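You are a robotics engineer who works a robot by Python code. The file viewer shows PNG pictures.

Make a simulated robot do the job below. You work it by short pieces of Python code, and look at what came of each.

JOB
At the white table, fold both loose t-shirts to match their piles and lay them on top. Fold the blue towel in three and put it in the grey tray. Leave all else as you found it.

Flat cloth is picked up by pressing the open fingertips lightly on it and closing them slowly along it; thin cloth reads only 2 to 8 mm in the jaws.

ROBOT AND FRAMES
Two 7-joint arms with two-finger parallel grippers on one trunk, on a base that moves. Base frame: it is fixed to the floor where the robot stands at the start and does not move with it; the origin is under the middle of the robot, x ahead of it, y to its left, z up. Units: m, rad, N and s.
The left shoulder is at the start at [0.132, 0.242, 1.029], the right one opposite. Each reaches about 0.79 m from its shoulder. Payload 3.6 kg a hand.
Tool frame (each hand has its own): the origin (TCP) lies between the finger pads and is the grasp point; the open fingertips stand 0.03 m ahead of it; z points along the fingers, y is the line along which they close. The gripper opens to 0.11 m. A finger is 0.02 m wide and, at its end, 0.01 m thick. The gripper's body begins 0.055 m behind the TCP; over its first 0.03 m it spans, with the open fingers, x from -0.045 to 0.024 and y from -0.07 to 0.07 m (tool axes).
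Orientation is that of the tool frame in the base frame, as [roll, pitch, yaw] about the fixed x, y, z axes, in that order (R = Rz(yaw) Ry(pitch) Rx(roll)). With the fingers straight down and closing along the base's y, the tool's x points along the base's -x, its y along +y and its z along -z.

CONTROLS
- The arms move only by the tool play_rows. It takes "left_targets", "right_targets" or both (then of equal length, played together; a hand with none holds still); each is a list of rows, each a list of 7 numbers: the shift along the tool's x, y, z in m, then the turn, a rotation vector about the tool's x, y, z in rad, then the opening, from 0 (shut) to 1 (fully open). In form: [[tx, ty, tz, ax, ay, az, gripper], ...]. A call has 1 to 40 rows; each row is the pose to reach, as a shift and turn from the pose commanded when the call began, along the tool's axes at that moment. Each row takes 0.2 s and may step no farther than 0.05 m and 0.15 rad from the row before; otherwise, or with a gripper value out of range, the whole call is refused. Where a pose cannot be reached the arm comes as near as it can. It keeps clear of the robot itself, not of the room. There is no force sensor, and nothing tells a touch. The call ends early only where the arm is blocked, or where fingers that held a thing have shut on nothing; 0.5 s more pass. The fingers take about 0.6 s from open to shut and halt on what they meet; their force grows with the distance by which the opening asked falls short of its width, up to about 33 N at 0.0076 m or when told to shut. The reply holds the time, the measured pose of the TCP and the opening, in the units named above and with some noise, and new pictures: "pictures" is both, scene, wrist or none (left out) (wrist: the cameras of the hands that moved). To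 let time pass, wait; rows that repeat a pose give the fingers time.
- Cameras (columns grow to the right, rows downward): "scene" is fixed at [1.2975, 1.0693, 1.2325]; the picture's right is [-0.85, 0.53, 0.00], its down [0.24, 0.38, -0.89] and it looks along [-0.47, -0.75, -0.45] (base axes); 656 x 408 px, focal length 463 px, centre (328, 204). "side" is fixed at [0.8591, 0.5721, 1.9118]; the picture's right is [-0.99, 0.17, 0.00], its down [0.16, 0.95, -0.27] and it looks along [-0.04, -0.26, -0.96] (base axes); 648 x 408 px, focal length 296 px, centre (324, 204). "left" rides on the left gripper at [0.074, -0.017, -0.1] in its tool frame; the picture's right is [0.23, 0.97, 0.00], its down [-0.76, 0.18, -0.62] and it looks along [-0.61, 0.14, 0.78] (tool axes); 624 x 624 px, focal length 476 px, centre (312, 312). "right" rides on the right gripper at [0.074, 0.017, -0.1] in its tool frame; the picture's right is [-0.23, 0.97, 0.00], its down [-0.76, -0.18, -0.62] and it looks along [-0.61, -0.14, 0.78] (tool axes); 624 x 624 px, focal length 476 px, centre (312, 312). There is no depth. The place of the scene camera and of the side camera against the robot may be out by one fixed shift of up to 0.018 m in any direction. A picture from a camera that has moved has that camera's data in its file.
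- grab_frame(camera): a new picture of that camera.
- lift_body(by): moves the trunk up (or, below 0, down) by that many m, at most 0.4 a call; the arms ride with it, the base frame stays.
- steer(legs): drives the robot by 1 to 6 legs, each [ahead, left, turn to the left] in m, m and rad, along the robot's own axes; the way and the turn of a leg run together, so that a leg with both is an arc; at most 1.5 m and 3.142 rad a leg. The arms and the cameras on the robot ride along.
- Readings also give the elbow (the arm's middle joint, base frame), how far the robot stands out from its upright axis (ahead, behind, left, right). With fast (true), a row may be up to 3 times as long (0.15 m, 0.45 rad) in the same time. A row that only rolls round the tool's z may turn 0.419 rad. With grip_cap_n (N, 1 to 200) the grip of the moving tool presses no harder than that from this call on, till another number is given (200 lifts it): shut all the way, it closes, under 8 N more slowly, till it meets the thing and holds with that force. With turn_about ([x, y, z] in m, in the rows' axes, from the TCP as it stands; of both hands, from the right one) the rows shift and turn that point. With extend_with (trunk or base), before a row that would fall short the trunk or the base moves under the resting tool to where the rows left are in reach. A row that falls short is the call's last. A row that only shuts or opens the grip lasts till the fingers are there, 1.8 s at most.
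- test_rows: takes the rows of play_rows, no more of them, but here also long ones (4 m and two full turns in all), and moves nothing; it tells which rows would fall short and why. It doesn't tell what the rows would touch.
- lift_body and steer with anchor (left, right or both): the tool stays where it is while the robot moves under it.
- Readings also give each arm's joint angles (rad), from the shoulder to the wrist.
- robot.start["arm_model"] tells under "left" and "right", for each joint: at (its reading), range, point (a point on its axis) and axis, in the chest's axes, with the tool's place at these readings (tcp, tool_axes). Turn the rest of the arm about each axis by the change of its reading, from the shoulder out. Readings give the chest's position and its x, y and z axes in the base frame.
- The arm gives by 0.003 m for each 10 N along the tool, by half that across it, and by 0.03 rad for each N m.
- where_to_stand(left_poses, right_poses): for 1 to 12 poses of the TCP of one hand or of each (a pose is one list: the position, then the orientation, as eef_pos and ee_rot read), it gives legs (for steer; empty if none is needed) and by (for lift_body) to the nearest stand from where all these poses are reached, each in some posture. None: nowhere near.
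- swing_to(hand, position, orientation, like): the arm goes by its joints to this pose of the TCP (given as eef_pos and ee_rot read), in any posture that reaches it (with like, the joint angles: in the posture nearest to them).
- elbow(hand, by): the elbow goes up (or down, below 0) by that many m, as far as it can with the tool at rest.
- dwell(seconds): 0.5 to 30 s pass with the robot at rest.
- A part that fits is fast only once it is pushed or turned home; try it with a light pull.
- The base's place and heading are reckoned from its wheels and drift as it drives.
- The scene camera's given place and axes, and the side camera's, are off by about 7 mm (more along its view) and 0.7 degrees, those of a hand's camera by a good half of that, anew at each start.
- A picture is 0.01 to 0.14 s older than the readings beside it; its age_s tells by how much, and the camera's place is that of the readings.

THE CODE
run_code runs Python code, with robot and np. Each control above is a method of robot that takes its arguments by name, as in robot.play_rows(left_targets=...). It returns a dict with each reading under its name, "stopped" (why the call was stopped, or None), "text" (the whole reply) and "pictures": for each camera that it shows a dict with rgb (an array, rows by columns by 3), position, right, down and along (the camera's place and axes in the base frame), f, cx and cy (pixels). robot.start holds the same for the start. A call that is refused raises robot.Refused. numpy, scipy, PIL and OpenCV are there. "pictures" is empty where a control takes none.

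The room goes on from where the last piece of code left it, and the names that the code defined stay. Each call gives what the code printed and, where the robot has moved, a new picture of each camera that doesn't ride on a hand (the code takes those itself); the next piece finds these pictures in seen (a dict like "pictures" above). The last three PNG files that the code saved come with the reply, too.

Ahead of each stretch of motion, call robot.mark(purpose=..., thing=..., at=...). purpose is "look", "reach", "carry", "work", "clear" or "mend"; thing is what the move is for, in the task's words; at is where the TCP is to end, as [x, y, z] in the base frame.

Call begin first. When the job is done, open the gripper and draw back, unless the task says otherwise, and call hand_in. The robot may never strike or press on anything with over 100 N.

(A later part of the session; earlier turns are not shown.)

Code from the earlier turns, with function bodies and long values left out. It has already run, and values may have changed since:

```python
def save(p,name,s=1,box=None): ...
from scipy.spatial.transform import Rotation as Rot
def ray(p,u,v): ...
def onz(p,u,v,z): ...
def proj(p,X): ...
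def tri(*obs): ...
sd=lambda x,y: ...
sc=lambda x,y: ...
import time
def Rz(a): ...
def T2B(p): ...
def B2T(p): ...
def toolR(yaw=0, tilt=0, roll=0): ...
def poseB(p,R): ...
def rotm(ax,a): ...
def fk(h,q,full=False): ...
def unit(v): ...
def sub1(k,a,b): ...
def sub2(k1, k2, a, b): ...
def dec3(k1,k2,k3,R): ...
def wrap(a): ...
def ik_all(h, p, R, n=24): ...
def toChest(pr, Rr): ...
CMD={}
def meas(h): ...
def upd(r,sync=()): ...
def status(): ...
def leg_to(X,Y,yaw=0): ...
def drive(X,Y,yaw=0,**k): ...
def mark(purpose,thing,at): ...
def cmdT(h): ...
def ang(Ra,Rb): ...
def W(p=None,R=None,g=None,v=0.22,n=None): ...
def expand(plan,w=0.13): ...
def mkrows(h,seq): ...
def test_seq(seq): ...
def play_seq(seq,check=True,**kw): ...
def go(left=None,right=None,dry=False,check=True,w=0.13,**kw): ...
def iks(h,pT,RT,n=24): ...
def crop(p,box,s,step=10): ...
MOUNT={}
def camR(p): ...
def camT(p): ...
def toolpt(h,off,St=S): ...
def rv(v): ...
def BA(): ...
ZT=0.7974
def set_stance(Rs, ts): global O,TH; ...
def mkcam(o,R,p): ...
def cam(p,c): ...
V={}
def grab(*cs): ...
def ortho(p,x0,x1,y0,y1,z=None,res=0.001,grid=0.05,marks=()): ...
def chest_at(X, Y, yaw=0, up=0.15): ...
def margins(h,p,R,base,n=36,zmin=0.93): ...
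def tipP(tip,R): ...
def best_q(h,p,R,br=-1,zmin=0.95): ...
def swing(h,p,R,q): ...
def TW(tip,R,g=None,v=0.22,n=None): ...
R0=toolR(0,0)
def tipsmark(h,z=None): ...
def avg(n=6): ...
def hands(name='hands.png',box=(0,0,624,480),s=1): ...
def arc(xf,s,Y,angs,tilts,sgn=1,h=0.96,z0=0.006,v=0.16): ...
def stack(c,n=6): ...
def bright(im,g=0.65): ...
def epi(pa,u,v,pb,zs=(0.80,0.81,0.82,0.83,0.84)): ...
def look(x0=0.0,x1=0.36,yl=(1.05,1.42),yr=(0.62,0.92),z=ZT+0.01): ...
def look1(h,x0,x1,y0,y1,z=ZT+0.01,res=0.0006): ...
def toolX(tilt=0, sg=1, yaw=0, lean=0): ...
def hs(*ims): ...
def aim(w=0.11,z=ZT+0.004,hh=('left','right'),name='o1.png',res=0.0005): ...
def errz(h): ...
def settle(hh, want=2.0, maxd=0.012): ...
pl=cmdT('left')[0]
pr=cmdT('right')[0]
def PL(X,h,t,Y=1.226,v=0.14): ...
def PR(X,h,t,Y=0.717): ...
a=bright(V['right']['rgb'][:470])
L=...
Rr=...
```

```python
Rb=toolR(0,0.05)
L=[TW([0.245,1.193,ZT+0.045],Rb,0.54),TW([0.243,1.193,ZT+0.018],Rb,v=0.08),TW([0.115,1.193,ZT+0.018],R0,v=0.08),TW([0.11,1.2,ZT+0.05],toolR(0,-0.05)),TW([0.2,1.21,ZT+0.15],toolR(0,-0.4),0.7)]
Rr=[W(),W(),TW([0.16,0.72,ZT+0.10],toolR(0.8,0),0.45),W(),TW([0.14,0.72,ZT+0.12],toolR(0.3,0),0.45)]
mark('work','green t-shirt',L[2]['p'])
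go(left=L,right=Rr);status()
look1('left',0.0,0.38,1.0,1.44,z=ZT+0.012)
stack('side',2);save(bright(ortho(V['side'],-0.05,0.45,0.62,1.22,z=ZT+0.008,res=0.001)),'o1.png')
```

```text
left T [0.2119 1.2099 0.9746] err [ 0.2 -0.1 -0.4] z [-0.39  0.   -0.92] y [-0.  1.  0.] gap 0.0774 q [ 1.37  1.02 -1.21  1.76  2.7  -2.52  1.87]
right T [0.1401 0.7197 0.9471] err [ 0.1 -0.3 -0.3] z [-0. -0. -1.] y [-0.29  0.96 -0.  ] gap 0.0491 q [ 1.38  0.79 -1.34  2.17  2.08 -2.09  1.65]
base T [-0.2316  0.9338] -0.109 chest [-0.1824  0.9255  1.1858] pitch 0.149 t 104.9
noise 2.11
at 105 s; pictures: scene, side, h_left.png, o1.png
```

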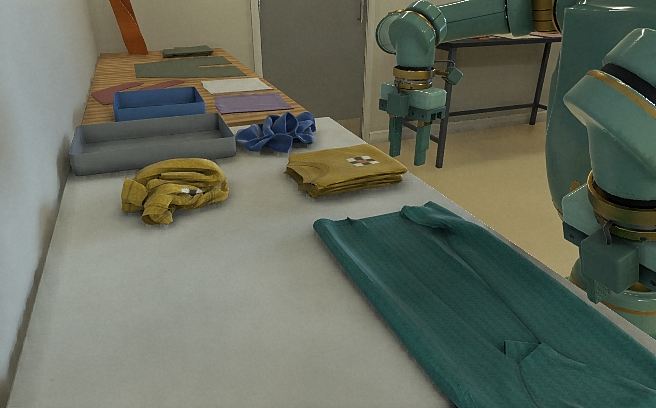

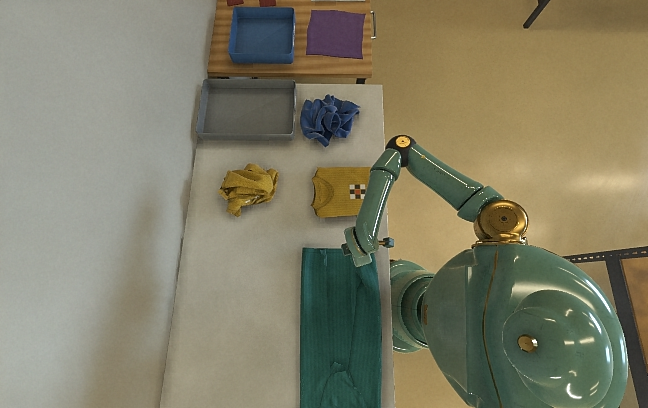

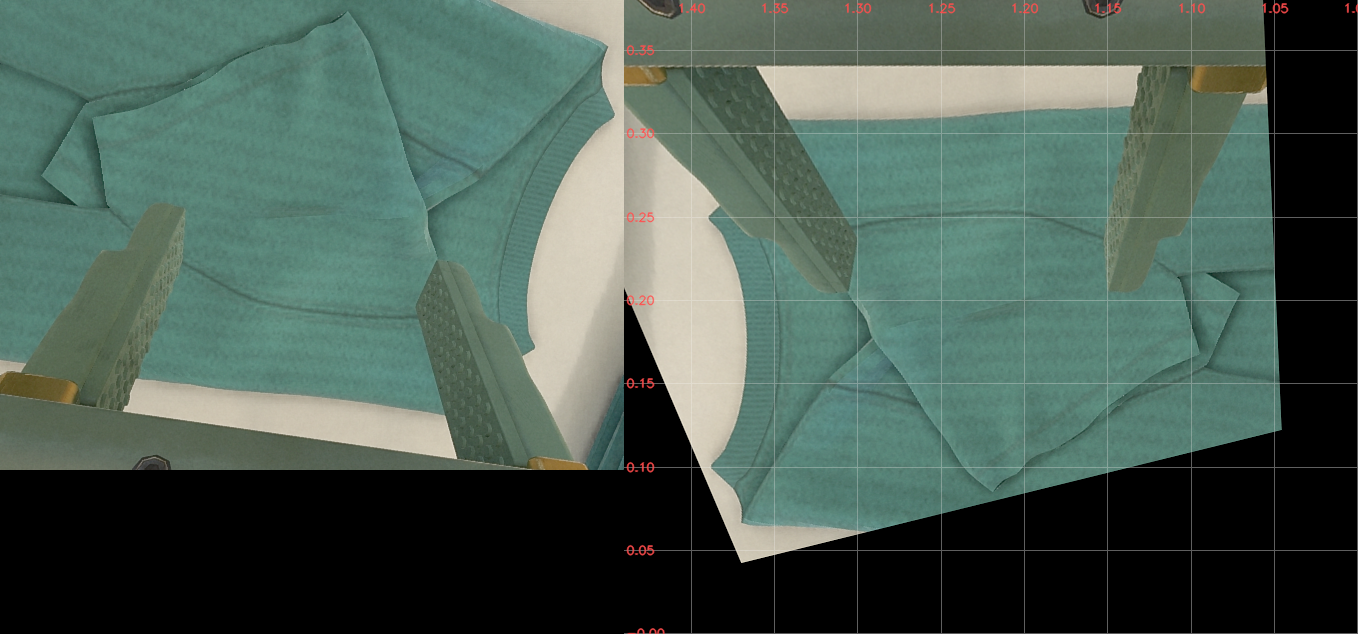

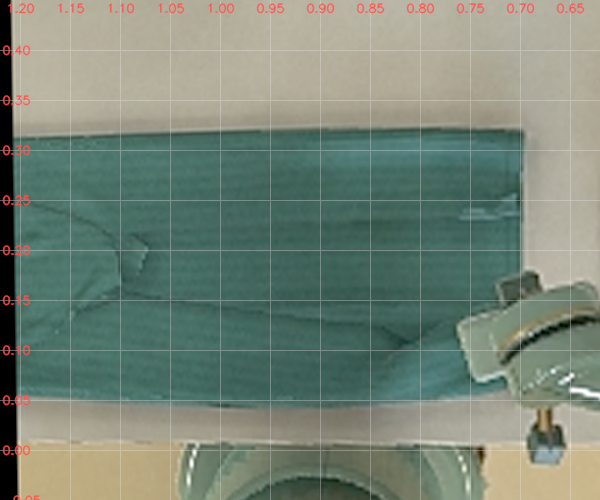

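```python
def segd(a,b,c,d):
    s=np.linspace(0,1,7)[:,None];A=a+(b-a)*s;u=d-c;t=np.clip(((A-c)@u)/(u@u+1e-12),0,1)[:,None]
    return np.linalg.norm(A-(c+t*u),axis=1).min()
def armcaps(h,p,R,base,br=-1,n=20,mg=0.12):
    cc,Cc=chest_at(*base);out=[];sy=1 if h=='left' else -1
    Sh=cc+Cc@np.array([0.0193,0.2417*sy,0]);Wr=p-0.19*R[:,2];camp=p+R@MOUNT[h][0]
    t0=cc+Cc@np.array([0.0,0,-0.06]);t1=cc+Cc@np.array([0.0,0,-0.22]);hd=cc+Cc@np.array([0.03,0,0.27])
    for q,m,e in ik_all(h,Cc.T@(p-cc),Cc.T@R,n):
        if np.sign(q[5])!=br or m<mg: continue
        E=cc+Cc@e
        if E[2]<0.93: continue
        caps=[(Sh,E,0.06),(E,Wr,0.055),(Wr,p-0.07*R[:,2],0.05),(camp,camp,0.03),(p-0.06*R[:,2]-0.045*R[:,1],p-0.06*R[:,2]+0.045*R[:,1],0.03)]
        cl=min(min(segd(a,b,t0,t1)-r-0.165,segd(a,b,hd,hd)-r-0.12) for a,b,r in [(Sh+0.6*(E-Sh),E,0.06)]+caps[1:])
        out.append((caps,cl,m,q))
    return out
def pairscore(pl,Rl,pr,Rr,base):
    A=armcaps('left',pl,Rl,base);B=armcaps('right',pr,Rr,base);best=(-1,)
    for ca,cla,ma,qa in A:
        for cb,clb,mb,qb in B:
            s=min(cla,clb,ma*0.2,mb*0.2)
            if s<=best[0]: continue
            d=min(segd(a,b,c,e)-r1-r2 for a,b,r1 in ca for c,e,r2 in cb)
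            if min(s,d)>best[0]: best=(min(s,d),d,cla,clb,ma,mb)
    return best
def toolY(tilt=0,lean=0,flip=False,yaw=0):
    # closing along Y; lean>0: fingers toward +X; tilt>0: fingers toward +Y
    R=Rz(yaw)@Rot.from_euler('x',tilt).as_matrix()@toolR(0,lean)
    return R@Rz(np.pi) if flip else R
keys=[(0.73,0.0,0),(0.90,0.145,-0.15),(1.03,0.26,-0.35),(1.17,0.145,-0.45),(1.295,0.03,-0.5),(1.06,0.0,0)]
t0=time.time()
for ll,lr in((0.3,0.0),):
  for base in[(-0.24,0.93,-0.35),(-0.25,1.0,-0.55),(-0.26,1.05,-0.75),(-0.24,1.25,-0.35),(-0.25,1.3,-0.55),(-0.25,1.36,-0.55),(-0.26,1.38,-0.75)]:
    s=[]
    for Y,hh,t in keys:
        Rl=toolY(t,ll,True);Rr_=toolY(t,lr)
        s.append(pairscore(tipP([0.285,Y,ZT+hh],Rl),Rl,tipP([0.095,Y,ZT+hh],Rr_),Rr_,base)[0])
    print(ll,lr,base,np.round(s,3))
print(time.time()-t0)
```

```text
0.3 0.0 (-0.24, 0.93, -0.35) [ 0.015  0.015 -1.    -1.    -1.    -1.   ]
0.3 0.0 (-0.25, 1.0, -0.55) [ 0.015  0.015 -1.    -1.    -1.    -1.   ]
0.3 0.0 (-0.26, 1.05, -0.75) [ 0.015  0.015 -1.    -1.    -1.    -1.   ]
0.3 0.0 (-0.24, 1.25, -0.35) [-1.    -1.     0.015  0.015 -1.     0.015]
0.3 0.0 (-0.25, 1.3, -0.55) [-1.    -1.     0.015  0.015 -1.     0.015]
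0.3 0.0 (-0.25, 1.36, -0.55) [-1.    -1.     0.015  0.015 -1.     0.013]
0.3 0.0 (-0.26, 1.38, -0.75) [-1.    -1.     0.015  0.015 -1.     0.015]
1.2008576393127441
at 105 s; pictures: none, as the robot has not moved
```

```python
def armcaps(h,p,R,base,br=-1,n=24,mg=0.1):
    cc,Cc=chest_at(*base);out=[];sy=1 if h=='left' else -1
    Sh=cc+Cc@np.array([0.0193,0.2417*sy,0]);Wr=p-0.19*R[:,2];camp=p+R@MOUNT[h][0]
    t0=cc+Cc@np.array([0.0,0,-0.06]);t1=cc+Cc@np.array([0.0,0,-0.22]);hd=cc+Cc@np.array([0.03,0,0.27])
    for q,m,e in ik_all(h,Cc.T@(p-cc),Cc.T@R,n):
        if np.sign(q[5])!=br or m<mg: continue
        E=cc+Cc@e
        if E[2]<0.93: continue
        caps=[(Sh,E,0.06),(E,Wr,0.055),(Wr,p-0.07*R[:,2],0.05),(camp,camp,0.03),(p-0.06*R[:,2]-0.045*R[:,1],p-0.06*R[:,2]+0.045*R[:,1],0.03)]
        cl=min(min(segd(a,b,t0,t1)-r-0.16,segd(a,b,hd,hd)-r-0.12) for a,b,r in caps[1:])
        out.append((caps,cl,m,q))
    return out
keys=[(0.73,0.0,0),(0.90,0.145,-0.1),(0.97,0.21,-0.2),(1.03,0.26,-0.3),(1.17,0.145,-0.35),(1.295,0.03,-0.35),(1.295,0.03,-0.5),(1.36,0.015,0),(1.06,0.0,0)]
for ll,lr in((0.25,0.25),(0.1,0.2)):
  for base in[(-0.232,0.934,-0.11),(-0.24,1.0,-0.45),(-0.25,1.05,-0.6),(-0.24,1.25,-0.25),(-0.24,1.3,-0.35),(-0.24,1.36,-0.45),(-0.24,1.42,-0.55)]:
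    s=[]
    for Y,hh,t in keys:
        Rl=toolY(t,ll,True);Rr_=toolY(t,lr)
        s.append(pairscore(tipP([0.285,Y,ZT+hh],Rl),Rl,tipP([0.095,Y,ZT+hh],Rr_),Rr_,base)[0])
    print(ll,lr,base,np.round(s,3))
```

```text
0.25 0.25 (-0.232, 0.934, -0.11) [-1.     0.003  0.01  -1.    -1.    -1.    -1.    -1.     0.027]
0.25 0.25 (-0.24, 1.0, -0.45) [ 0.055  0.022  0.008 -1.    -1.    -1.    -1.    -1.    -1.   ]
0.25 0.25 (-0.25, 1.05, -0.6) [ 0.062  0.05   0.02  -1.    -1.    -1.    -1.    -1.    -1.   ]
0.25 0.25 (-0.24, 1.25, -0.25) [-1.    -1.     0.026  0.044  0.014 -1.    -1.    -1.     0.054]
0.25 0.25 (-0.24, 1.3, -0.35) [-1.    -1.    -1.     0.053  0.025 -1.    -1.     0.025  0.044]
0.25 0.25 (-0.24, 1.36, -0.45) [-1.    -1.    -1.     0.07   0.049  0.031 -1.     0.033 -1.   ]
0.25 0.25 (-0.24, 1.42, -0.55) [-1.    -1.    -1.     0.054  0.077  0.041  0.036  0.035 -1.   ]
0.1 0.2 (-0.232, 0.934, -0.11) [-1.     0.008  0.016 -1.    -1.    -1.    -1.    -1.     0.027]
0.1 0.2 (-0.24, 1.0, -0.45) [ 0.042  0.026  0.013 -1.    -1.    -1.    -1.    -1.    -1.   ]
0.1 0.2 (-0.25, 1.05, -0.6) [ 0.039  0.054  0.025 -1.    -1.    -1.    -1.    -1.    -1.   ]
0.1 0.2 (-0.24, 1.25, -0.25) [-1.    -1.    -1.     0.052  0.019 -1.    -1.    -1.     0.043]
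0.1 0.2 (-0.24, 1.3, -0.35) [-1.    -1.    -1.     0.062  0.029 -1.    -1.     0.025  0.03 ]
0.1 0.2 (-0.24, 1.36, -0.45) [-1.    -1.    -1.     0.066  0.053  0.036 -1.     0.038 -1.   ]
0.1 0.2 (-0.24, 1.42, -0.55) [-1.    -1.    -1.     0.04   0.086  0.045  0.033  0.04  -1.   ]
at 105 s; pictures: none, as the robot has not moved
```

```python
def sc(Y,hh,t,ll,lr,base,xl=0.285,xr=0.095):
    Rl=toolY(t,ll,True);Rr_=toolY(t,lr)
    return pairscore(tipP([xl,Y,ZT+hh],Rl),Rl,tipP([xr,Y,ZT+hh],Rr_),Rr_,base)[0]
rng=np.random.default_rng(0);res=[]
t0=time.time()
while time.time()-t0<40:
    ll,lr=rng.uniform(0.15,0.45),rng.uniform(-0.05,0.25);Ys=rng.uniform(0.97,1.03);ts=rng.uniform(-0.35,0)
    b1=(rng.uniform(-0.28,-0.22),rng.uniform(1.02,1.16),rng.uniform(-0.8,-0.45));b2=(rng.uniform(-0.26,-0.21),rng.uniform(1.3,1.42),rng.uniform(-0.65,-0.35))
    s=[];sw=(Ys,Ys-0.765,ts)
    for k,b in[((1.295,0.03,-0.4),b2),(sw,b2),(sw,b1),((0.73,0,0),b1),((1.065,0,0),b2),((1.35,0.02,0),b2)]:
        s.append(sc(*k,ll,lr,b))
        if s[-1]<0.015: break
    else: res.append((min(s),np.round([ll,lr,Ys,ts],2),np.round(b1,2),np.round(b2,2),np.round(s,3)))
res.sort(key=lambda r:-r[0])
for r in res[:8]: print(*r)
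```

```text
0.020687754801886463 [ 0.32  0.23  1.01 -0.17] [-0.26  1.05 -0.55] [-0.24  1.4  -0.57] [0.034 0.03  0.021 0.029 0.027 0.032]
at 105 s; pictures: none, as the robot has not moved
```

```python
LL,LR=0.3,0.15
mark('reach','green t-shirt',tipP([0.285,0.73,ZT+0.05],toolY(0,LL,True)))
drive(-0.255,1.055,-0.58);status()
L=[TW([0.29,0.92,ZT+0.13],toolY(0,0.0,False,-1.8),0.45),TW([0.285,0.732,ZT+0.05],toolY(0,LL,True))]
Rr=[TW([0.06,0.72,ZT+0.10],toolY(0,0.1),0.45),TW([0.1,0.732,ZT+0.06],toolY(0,LR))]
go(left=L,right=Rr,w=0.145);status()
aim(z=ZT+0.008)
```

```text
left T [0.2625 1.1014 0.9752] err [0. 0. 0.] z [-0.35  0.18 -0.92] y [0.44 0.9  0.  ] gap 0.0774 q [ 1.37  1.02 -1.21  1.76  2.7  -2.51  1.87]
right T [-0.0201  0.6942  0.9477] err [0. 0. 0.] z [-0.  0. -1.] y [0.16 0.99 0.  ] gap 0.0491 q [ 1.38  0.79 -1.34  2.17  2.08 -2.09  1.64]
base T [-0.2644  1.053 ] -0.569 chest [-0.2171  1.0227  1.1855] pitch 0.149 t 106.6
left T [0.2755 0.7322 0.8767] err [-0.6  0.3  0.6] z [ 0.29  0.   -0.96] y [-0. -1. -0.] gap 0.0494 q [ 1.29 -0.13 -1.09  0.76  1.2  -1.86 -1.21]
right T [0.0951 0.7322 0.8875] err [-0.4  0.3  0.4] z [ 0.15  0.   -0.99] y [-0.  1.  0.] gap 0.0491 q [ 1.21  0.46 -1.28  1.8   1.68 -1.95  1.3 ]
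base T [-0.2645  1.0528] -0.567 chest [-0.2171  1.0226  1.1858] pitch 0.149 t 111.9
at 112 s; pictures: scene, side, o1.png
```

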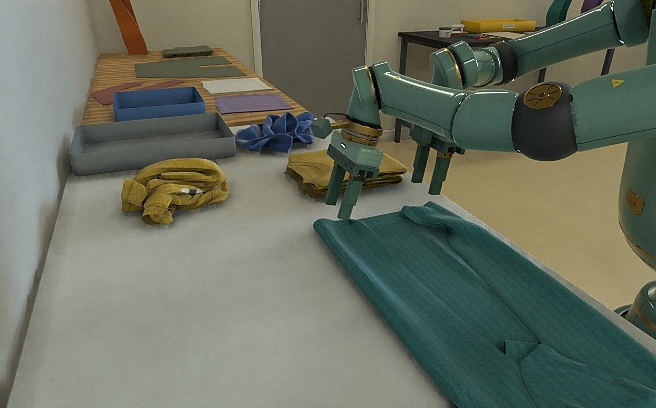

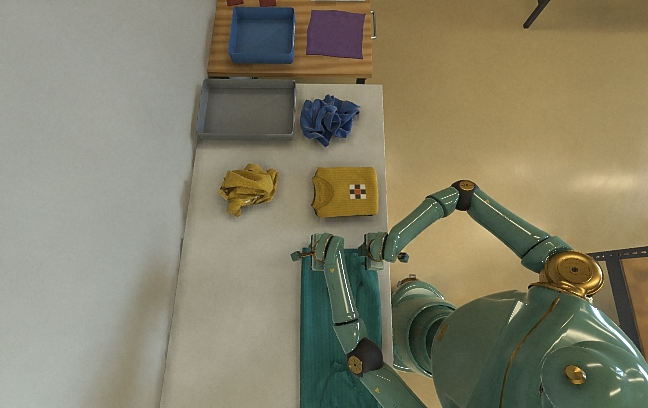

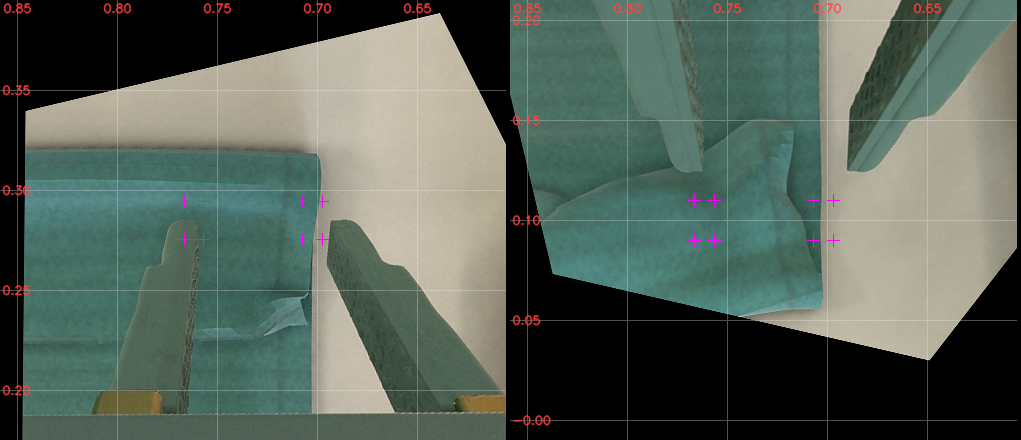

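```python
Rl=toolY(0,LL,True);Rr_=toolY(0,LR)
mark('reach','green t-shirt',tipP([0.287,0.735,ZT+0.008],Rl))
go(left=[TW([0.287,0.735,ZT+0.022],Rl,0.41),TW([0.287,0.735,ZT+0.008],Rl,v=0.04)],right=[TW([0.092,0.739,ZT+0.025],Rr_,0.41),TW([0.092,0.739,ZT+0.004],Rr_,v=0.05)]);status()
settle(('left','right'))
hands('a.png',box=(120,90,500,400),s=1.5)
pl=cmdT('left')[0];pr=cmdT('right')[0]
go(left=[W(pl+[0,0.016,0],g=0,n=6),W(pl+[0,0.016,0.001])],right=[W(pr+[0,0.016,0],g=0,n=6),W(pr+[0,0.016,0.001])]);status()
hands(box=(120,90,500,400),s=1.5)
```

```text
left T [0.2779 0.7359 0.8364] err [-0.1  0.9  2.3] z [ 0.29  0.   -0.96] y [-0. -1. -0.] gap 0.0454 q [ 1.26 -0.16 -1.13  0.65  1.12 -1.7  -1.29]
right T [0.0869 0.7397 0.8328] err [-0.5  0.8  1.7] z [ 0.15  0.   -0.99] y [-0.  1. -0.] gap 0.0451 q [ 1.08  0.45 -1.28  1.76  1.5  -1.86  1.22]
base T [-0.2645  1.0528] -0.567 chest [-0.2175  1.0229  1.1859] pitch 0.149 t 113.0
press {'left': (np.float64(2.3), 'tip z', np.float64(0.0103)), 'right': (np.float64(1.7), 'tip z', np.float64(0.0057))}
left T [0.2772 0.7514 0.8365] err [-0.8  0.6  1.4] z [ 0.29 -0.   -0.96] y [-0. -1.  0.] gap 0.0086 q [ 1.21 -0.07 -1.12  0.82  1.15 -1.78 -1.23]
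right T [0.0865 0.7556 0.8332] err [-0.9  0.8  1.1] z [ 0.15  0.   -0.99] y [-0.01  1.    0.  ] gap 0.0086 q [ 1.08  0.42 -1.3   1.78  1.5  -1.87  1.27]
base T [-0.2645  1.0528] -0.567 chest [-0.2174  1.0226  1.1857] pitch 0.149 t 115.1
at 115 s; pictures: scene, side, a.png, hands.png
```

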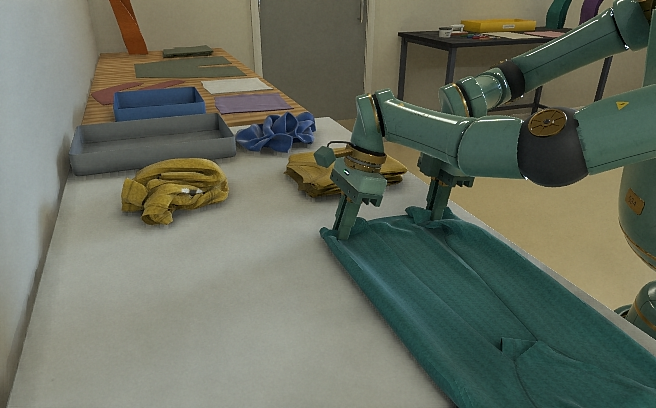

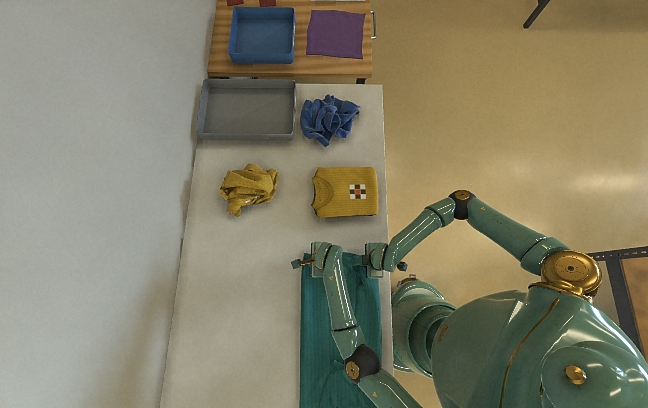

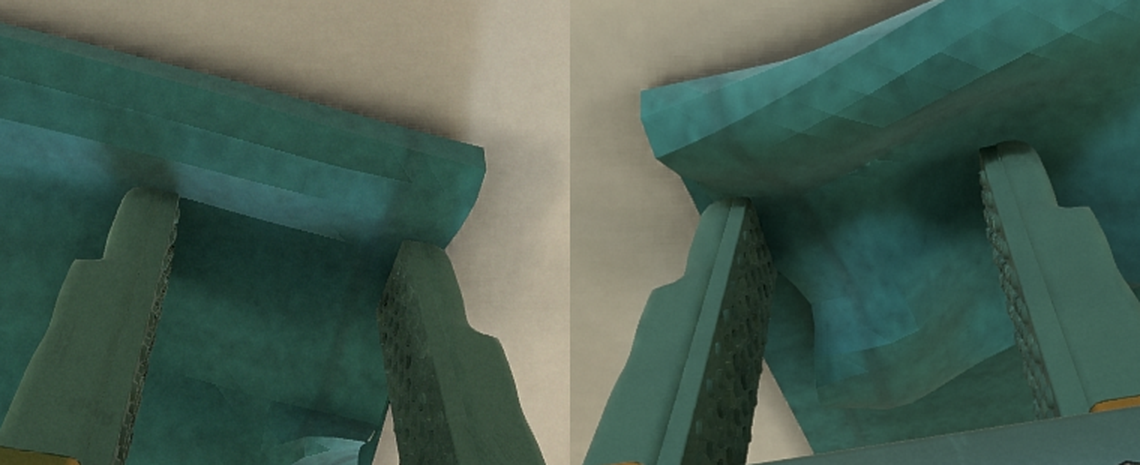

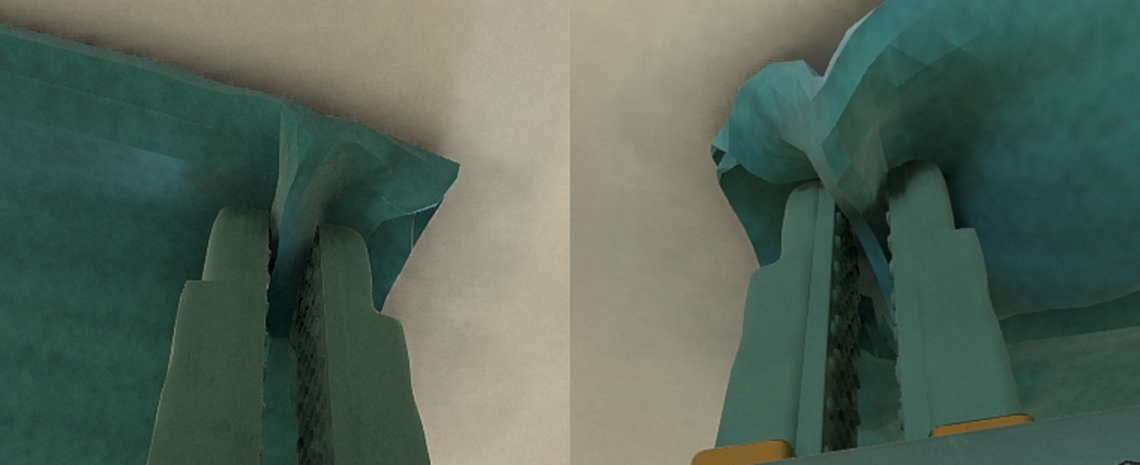

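```python
def HF(Y,h,t,v=0.16,g=None,n=None,xl=0.287,xr=0.092):
    return TW([xl,Y-0.002,ZT+h+0.004],toolY(t,LL,True),g,v,n),TW([xr,Y+0.002,ZT+h],toolY(t,LR),g,v,n)
def both(ws,**k): return go(left=[w[0] for w in ws],right=[w[1] for w in ws],**k)
ws=[HF(0.76,0.03,0,0.1),HF(0.83,0.10,-0.08),HF(0.97,0.225,-0.2)]
mark('work','green t-shirt',ws[-1][0]['p'])
both(ws);status();hands()
```

```text
left T [0.2772 0.9739 1.0547] err [-0.9  0.3  0.2] z [ 0.3  -0.19 -0.94] y [-0.   -0.98  0.2 ] gap 0.0085 q [ 1.31  0.78 -0.88  2.06  2.04 -2.4  -0.62]
right T [0.0865 0.9789 1.0523] err [-0.8  1.2  0.8] z [ 0.15 -0.2  -0.97] y [ 0.    0.98 -0.2 ] gap 0.0085 q [ 1.84 -0.25 -1.48  1.69  2.3  -2.24  2.14]
base T [-0.2645  1.0528] -0.567 chest [-0.2163  1.0221  1.1844] pitch 0.151 t 118.4
at 119 s; pictures: scene, side, hands.png
```

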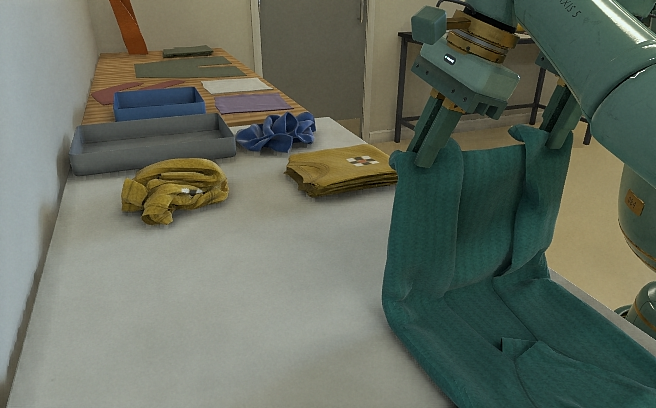

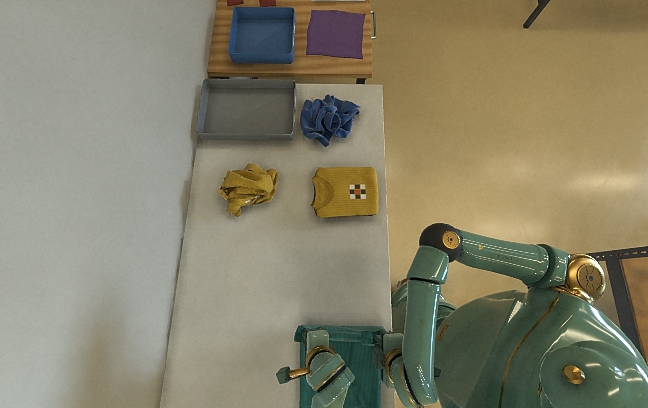

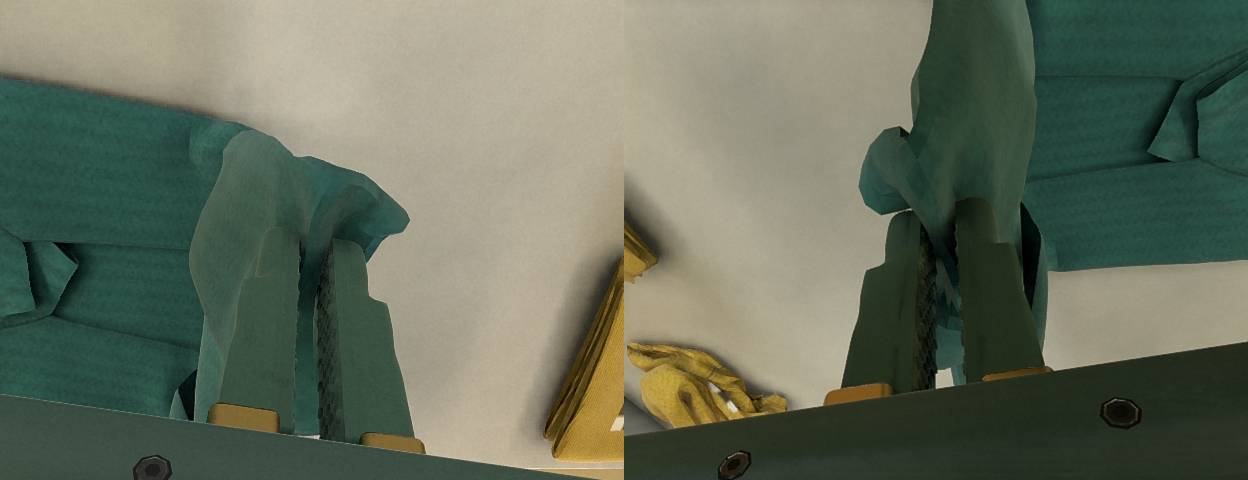

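```python
for b in[(-0.24,1.24,-0.45),(-0.24,1.28,-0.5),(-0.235,1.32,-0.55),(-0.235,1.36,-0.6),(-0.235,1.40,-0.62),(-0.235,1.43,-0.55)]:
    print(b,np.round([sc(*k,LL,LR,b) for k in[(0.97,0.225,-0.2),(1.03,0.26,-0.3),(1.12,0.2,-0.35),(1.2,0.12,-0.4),(1.295,0.03,-0.4),(1.35,0.02,0),(1.065,0,0)]],3))
for w in (HF(1.0,0.25,-0.22),HF(1.03,0.26,-0.25)): go(left=[w[0]],right=[w[1]],dry=True)
```

```text
(-0.24, 1.24, -0.45) [ 0.048  0.048  0.023 -1.    -1.    -1.     0.048]
(-0.24, 1.28, -0.5) [ 0.048  0.048  0.035  0.021 -1.    -1.     0.048]
(-0.235, 1.32, -0.55) [ 0.048  0.048  0.048  0.03  -1.    -1.     0.048]
(-0.235, 1.36, -0.6) [ 0.048  0.048  0.048  0.041 -1.     0.022  0.048]
(-0.235, 1.4, -0.62) [-1.     0.048  0.048  0.048  0.024  0.038  0.045]
(-0.235, 1.43, -0.55) [-1.     0.045  0.048  0.048  0.046  0.043 -1.   ]
2 rows; every row is in reach
3 rows; right hand would fall short: row 3 (row 3: joint 2 at its end (1 is at the shoulder); short by 0.013 m and 0.017 rad; no clear posture reaches the last pose from here; it does with the base 0.0 m ahead and 0.1 to the left; it does with the tool turned by [0.209, 0.157, -0.017] rad about the base axes; with extend_with the robot looks for a place from which the rows are in reach)
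at 119 s; pictures: scene, side
```

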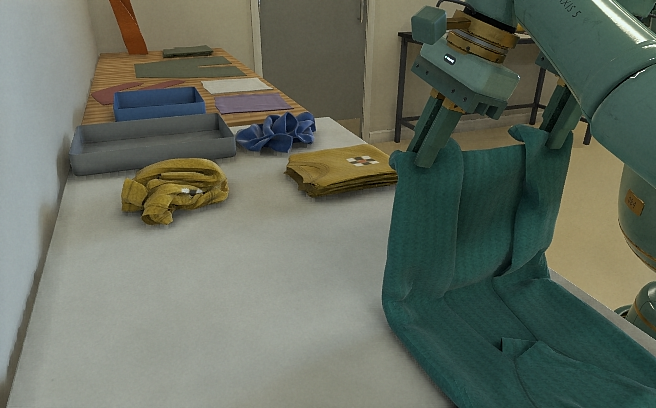

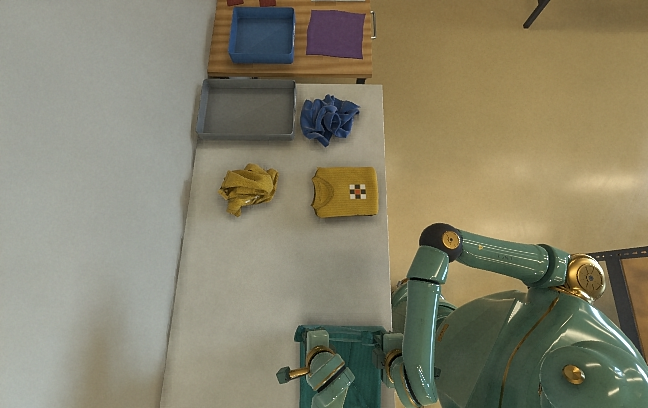

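```python
ws=[HF(1.005,0.252,-0.22)]
mark('work','green t-shirt',ws[-1][0]['p'])
both(ws)
print(sc(1.005,0.252,-0.22,LL,LR,(-0.235,1.40,-0.6)))
r=drive(-0.235,1.395,-0.6,anchor='both');status();hands()
```

```text
0.04691190706691866
left T [0.2745 1.0108 1.0817] err [0. 0. 0.] z [ 0.3  -0.21 -0.93] y [-0.01 -0.98  0.21] gap 0.0085 q [ 1.61 -0.17 -0.95  0.85  1.47 -2.1  -0.98]
right T [0.0836 1.0165 1.0787] err [0. 0. 0.] z [ 0.15 -0.21 -0.97] y [ 0.01  0.98 -0.22] gap 0.0085 q [ 1.67  0.55 -1.25  1.94  2.3  -2.44  1.63]
base T [-0.2361  1.4019] -0.608 chest [-0.1892  1.3686  1.186 ] pitch 0.149 t 128.2
at 129 s; pictures: scene, side, hands.png
```

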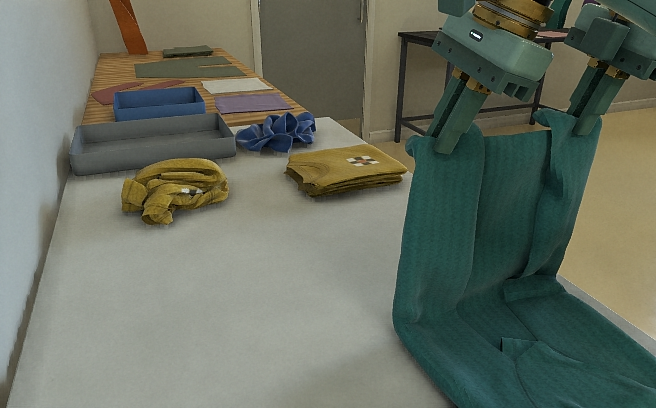

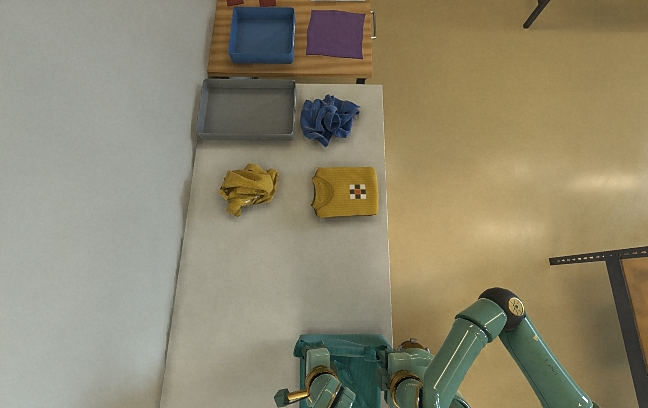

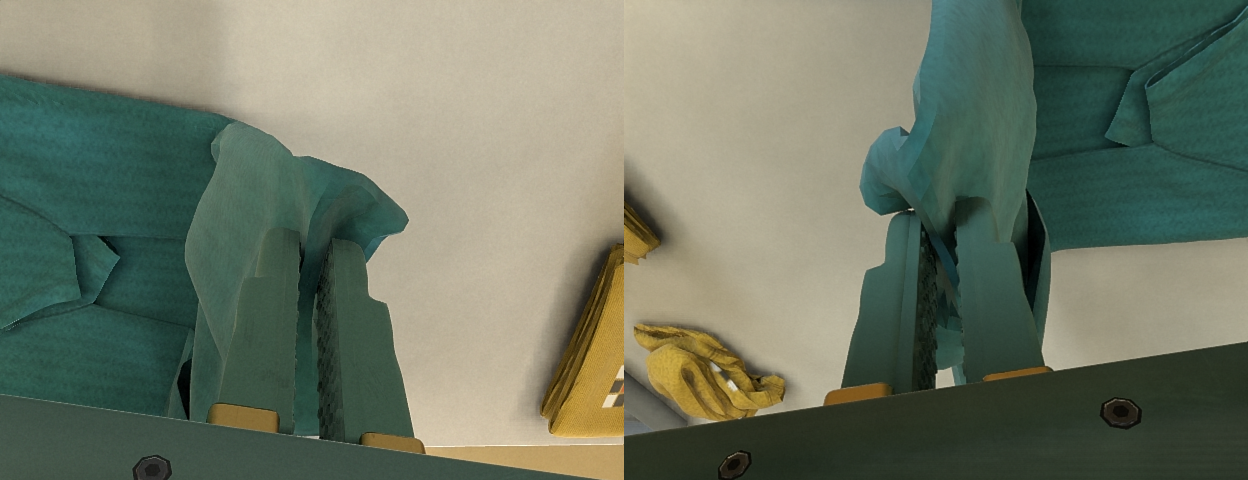

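```python
print(onz(V['left'],119,257,ZT+0.008),onz(V['right'],481,137,ZT+0.008),tri((V['left'],119,257),(V['right'],481,137)))
print('side',onz(V['side'],0,0,0.8)*0,'table edge',onz(V['left'],430,446,ZT),onz(V['left'],620,445,ZT))
print('far fold',onz(V['left'],5,75,ZT+0.006),onz(V['left'],200,111,ZT+0.006),onz(V['right'],440,249,ZT+0.006),onz(V['right'],620,237,ZT+0.006))
stack('scene',2);print('scene corner',onz(V['scene'],501,338,ZT+0.008),'fold base',onz(V['scene'],394,322,ZT+0.012))
```

```text
[0.1998 1.0744 0.8054] [0.2016 1.0685 0.8054] (array([0.2005, 1.0714, 0.8076]), [0.003, 0.003])
side [ 0. -0.  0.] table edge [0.0079 0.7181 0.7974] [0.0067 0.4046 0.7974]
far fold [0.3141 1.1512 0.8034] [0.3185 1.0261 0.8034] [0.315  1.0336 0.8034] [0.3123 1.1843 0.8034]
noise 1.91
scene corner [0.2007 1.0607 0.8054] fold base [0.3149 0.9868 0.8094]
at 129 s; pictures: none, as the robot has not moved
```

```python
ws=[HF(1.045,0.262,-0.28),HF(1.13,0.185,-0.35),HF(1.245,0.075,-0.4)]
mark('work','green t-shirt',HF(1.29,0.03,-0.4)[0]['p'])
both(ws);status();hands()
stack('side',2);save(bright(ortho(V['side'],-0.05,0.45,0.85,1.22,z=ZT+0.012,res=0.001)),'o1.png')
```

```text
left T [0.2779 1.2537 0.9026] err [-0.3 -0.5 -0.2] z [ 0.29 -0.37 -0.88] y [-0.   -0.92  0.39] gap 0.0083 q [ 0.82  0.68 -0.84  2.04  1.25 -1.82 -0.93]
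right T [0.0878 1.2586 0.8991] err [ 0.3  0.  -0.6] z [ 0.15 -0.39 -0.91] y [-0.    0.92 -0.39] gap 0.0084 q [ 1.47 -0.16 -1.75  1.78  1.94 -2.35  2.19]
base T [-0.2361  1.4019] -0.608 chest [-0.1894  1.3688  1.1858] pitch 0.149 t 131.5
noise 2.12
at 132 s; pictures: scene, side, hands.png, o1.png
```

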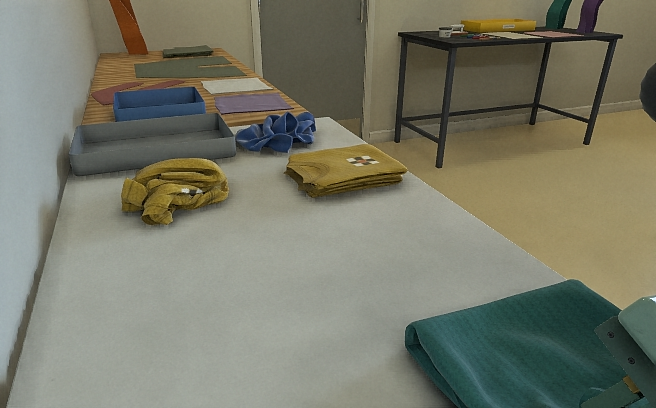

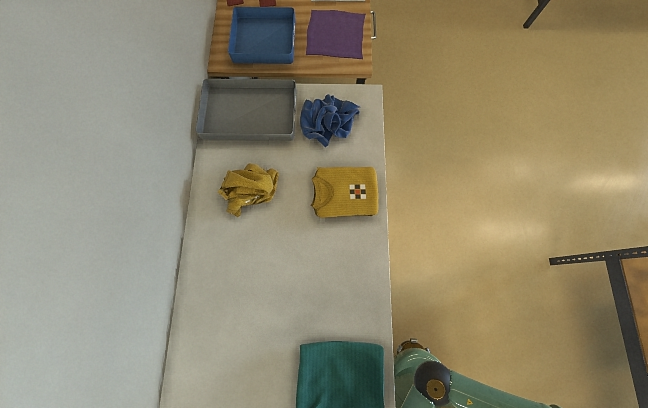

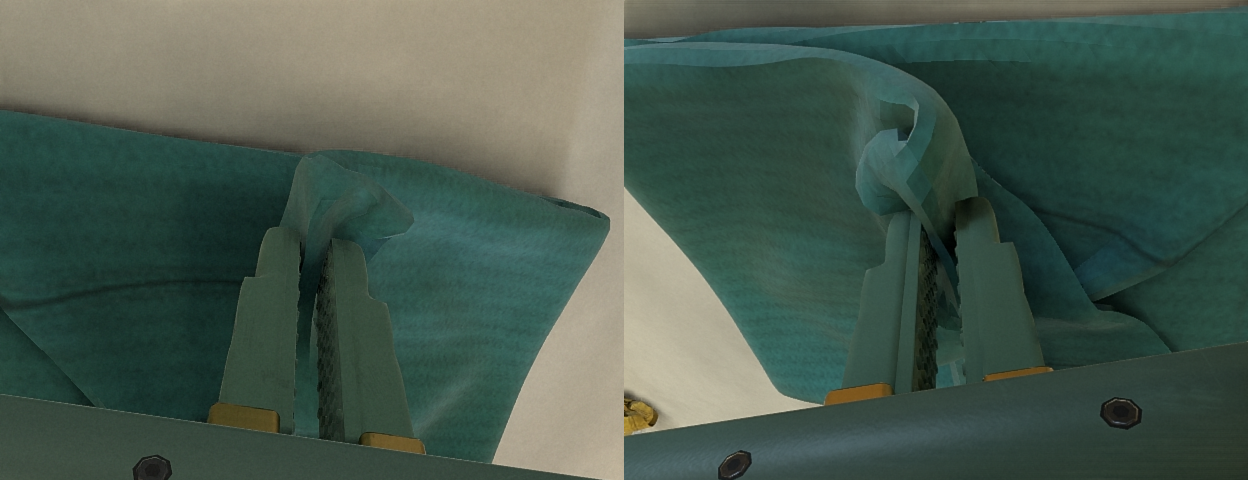

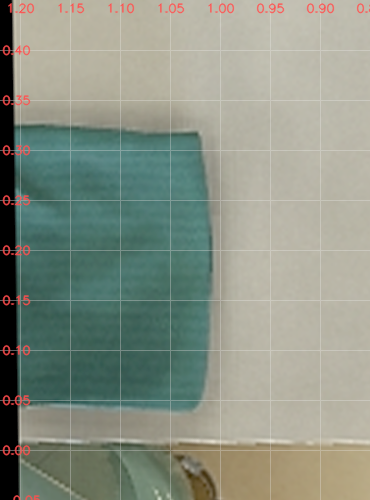

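```python
ws=[HF(1.285,0.05,-0.4,0.1),HF(1.302,0.03,-0.38,0.08)]
mark('work','green t-shirt',ws[-1][0]['p'])
both(ws);status();hands()
stack('side',2);save(hs(bright(ortho(V['side'],-0.05,0.45,0.85,1.22,z=ZT+0.012,res=0.001)),bright(ortho(V['left'],0.18,0.4,1.18,1.44,z=ZT+0.01,res=0.0005)),bright(ortho(V['right'],0.0,0.22,1.18,1.44,z=ZT+0.01,res=0.0005))),'o1.png')
```

```text
left T [0.2775 1.3109 0.8576] err [-0.6  0.4 -0.4] z [ 0.3  -0.36 -0.89] y [-0.   -0.93  0.37] gap 0.0084 q [ 0.63  0.83 -0.8   2.1   1.12 -1.63 -1.05]
right T [0.0877 1.315  0.8547] err [ 0.1  0.  -0.2] z [ 0.15 -0.37 -0.92] y [-0.    0.93 -0.37] gap 0.0084 q [ 1.32 -0.31 -1.8   1.6   1.8  -2.31  2.16]
base T [-0.2361  1.4019] -0.608 chest [-0.1892  1.3688  1.1854] pitch 0.15 t 133.3
noise 2.12
at 133 s; pictures: scene, side, hands.png, o1.png
```

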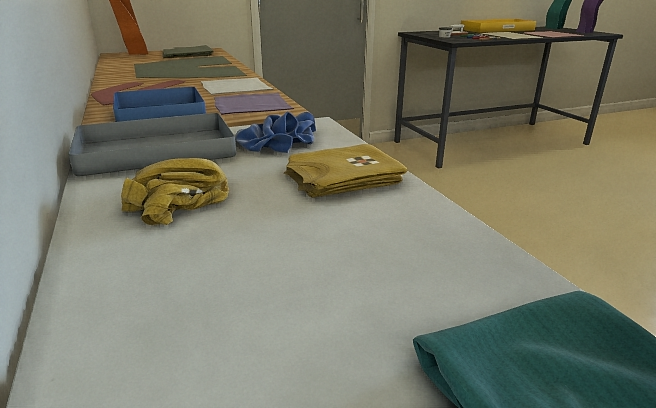

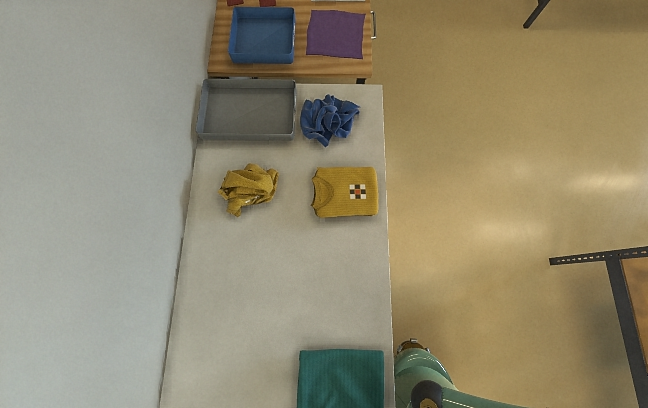

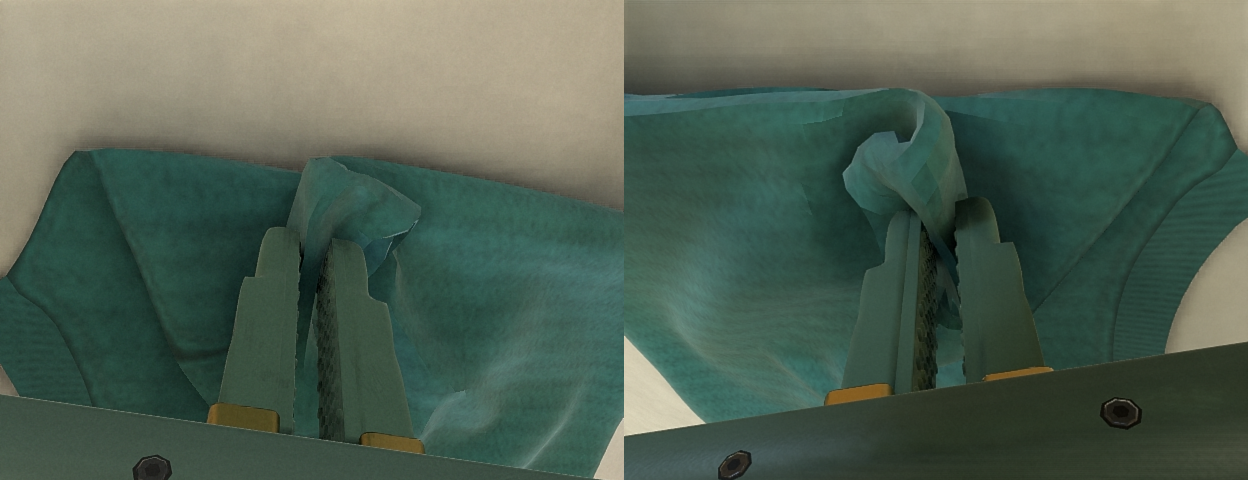

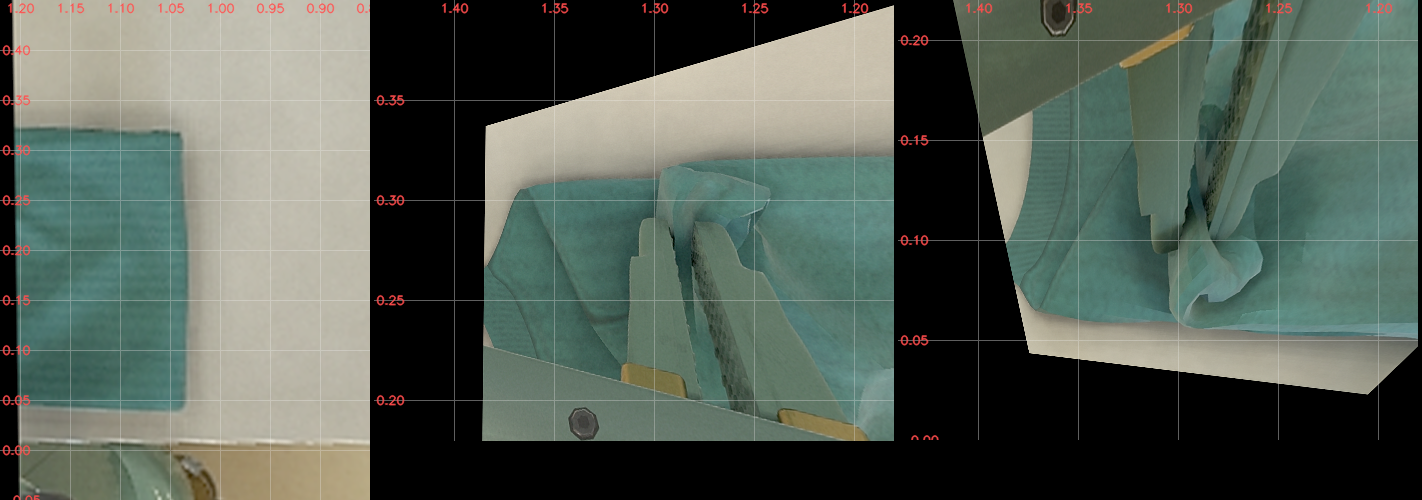

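```python
ws=[HF(1.308,0.028,-0.25,0.1,0.3,3),HF(1.312,0.021,0.0,0.06,0.3),HF(1.372,0.021,0.0,0.07,0.3),HF(1.378,0.06,0.0,0.15,0.5),HF(1.27,0.15,0.0,0.2,0.6)]
mark('work','green t-shirt',ws[2][0]['p'])
both(ws);status();hands()
save(hs(bright(ortho(V['left'],0.0,0.4,1.05,1.46,z=ZT+0.016,res=0.0006)),bright(ortho(V['right'],0.0,0.4,1.05,1.46,z=ZT+0.016,res=0.0006))),'o1.png')
```

```text
left T [0.278  1.2679 0.9801] err [-0.1 -0.1  0. ] z [ 0.3  -0.   -0.96] y [-0.01 -1.   -0.  ] gap 0.0664 q [ 1.31  0.62 -1.13  1.95  1.98 -2.48 -0.46]
right T [0.0873 1.2725 0.9764] err [-0.1  0.6 -0.7] z [ 0.15 -0.   -0.99] y [ 0.  1. -0.] gap 0.0665 q [ 1.44  0.   -1.42  1.94  1.99 -2.21  2.04]
base T [-0.2361  1.4019] -0.608 chest [-0.1893  1.3687  1.1857] pitch 0.15 t 137.3
at 137 s; pictures: scene, side, hands.png, o1.png
```

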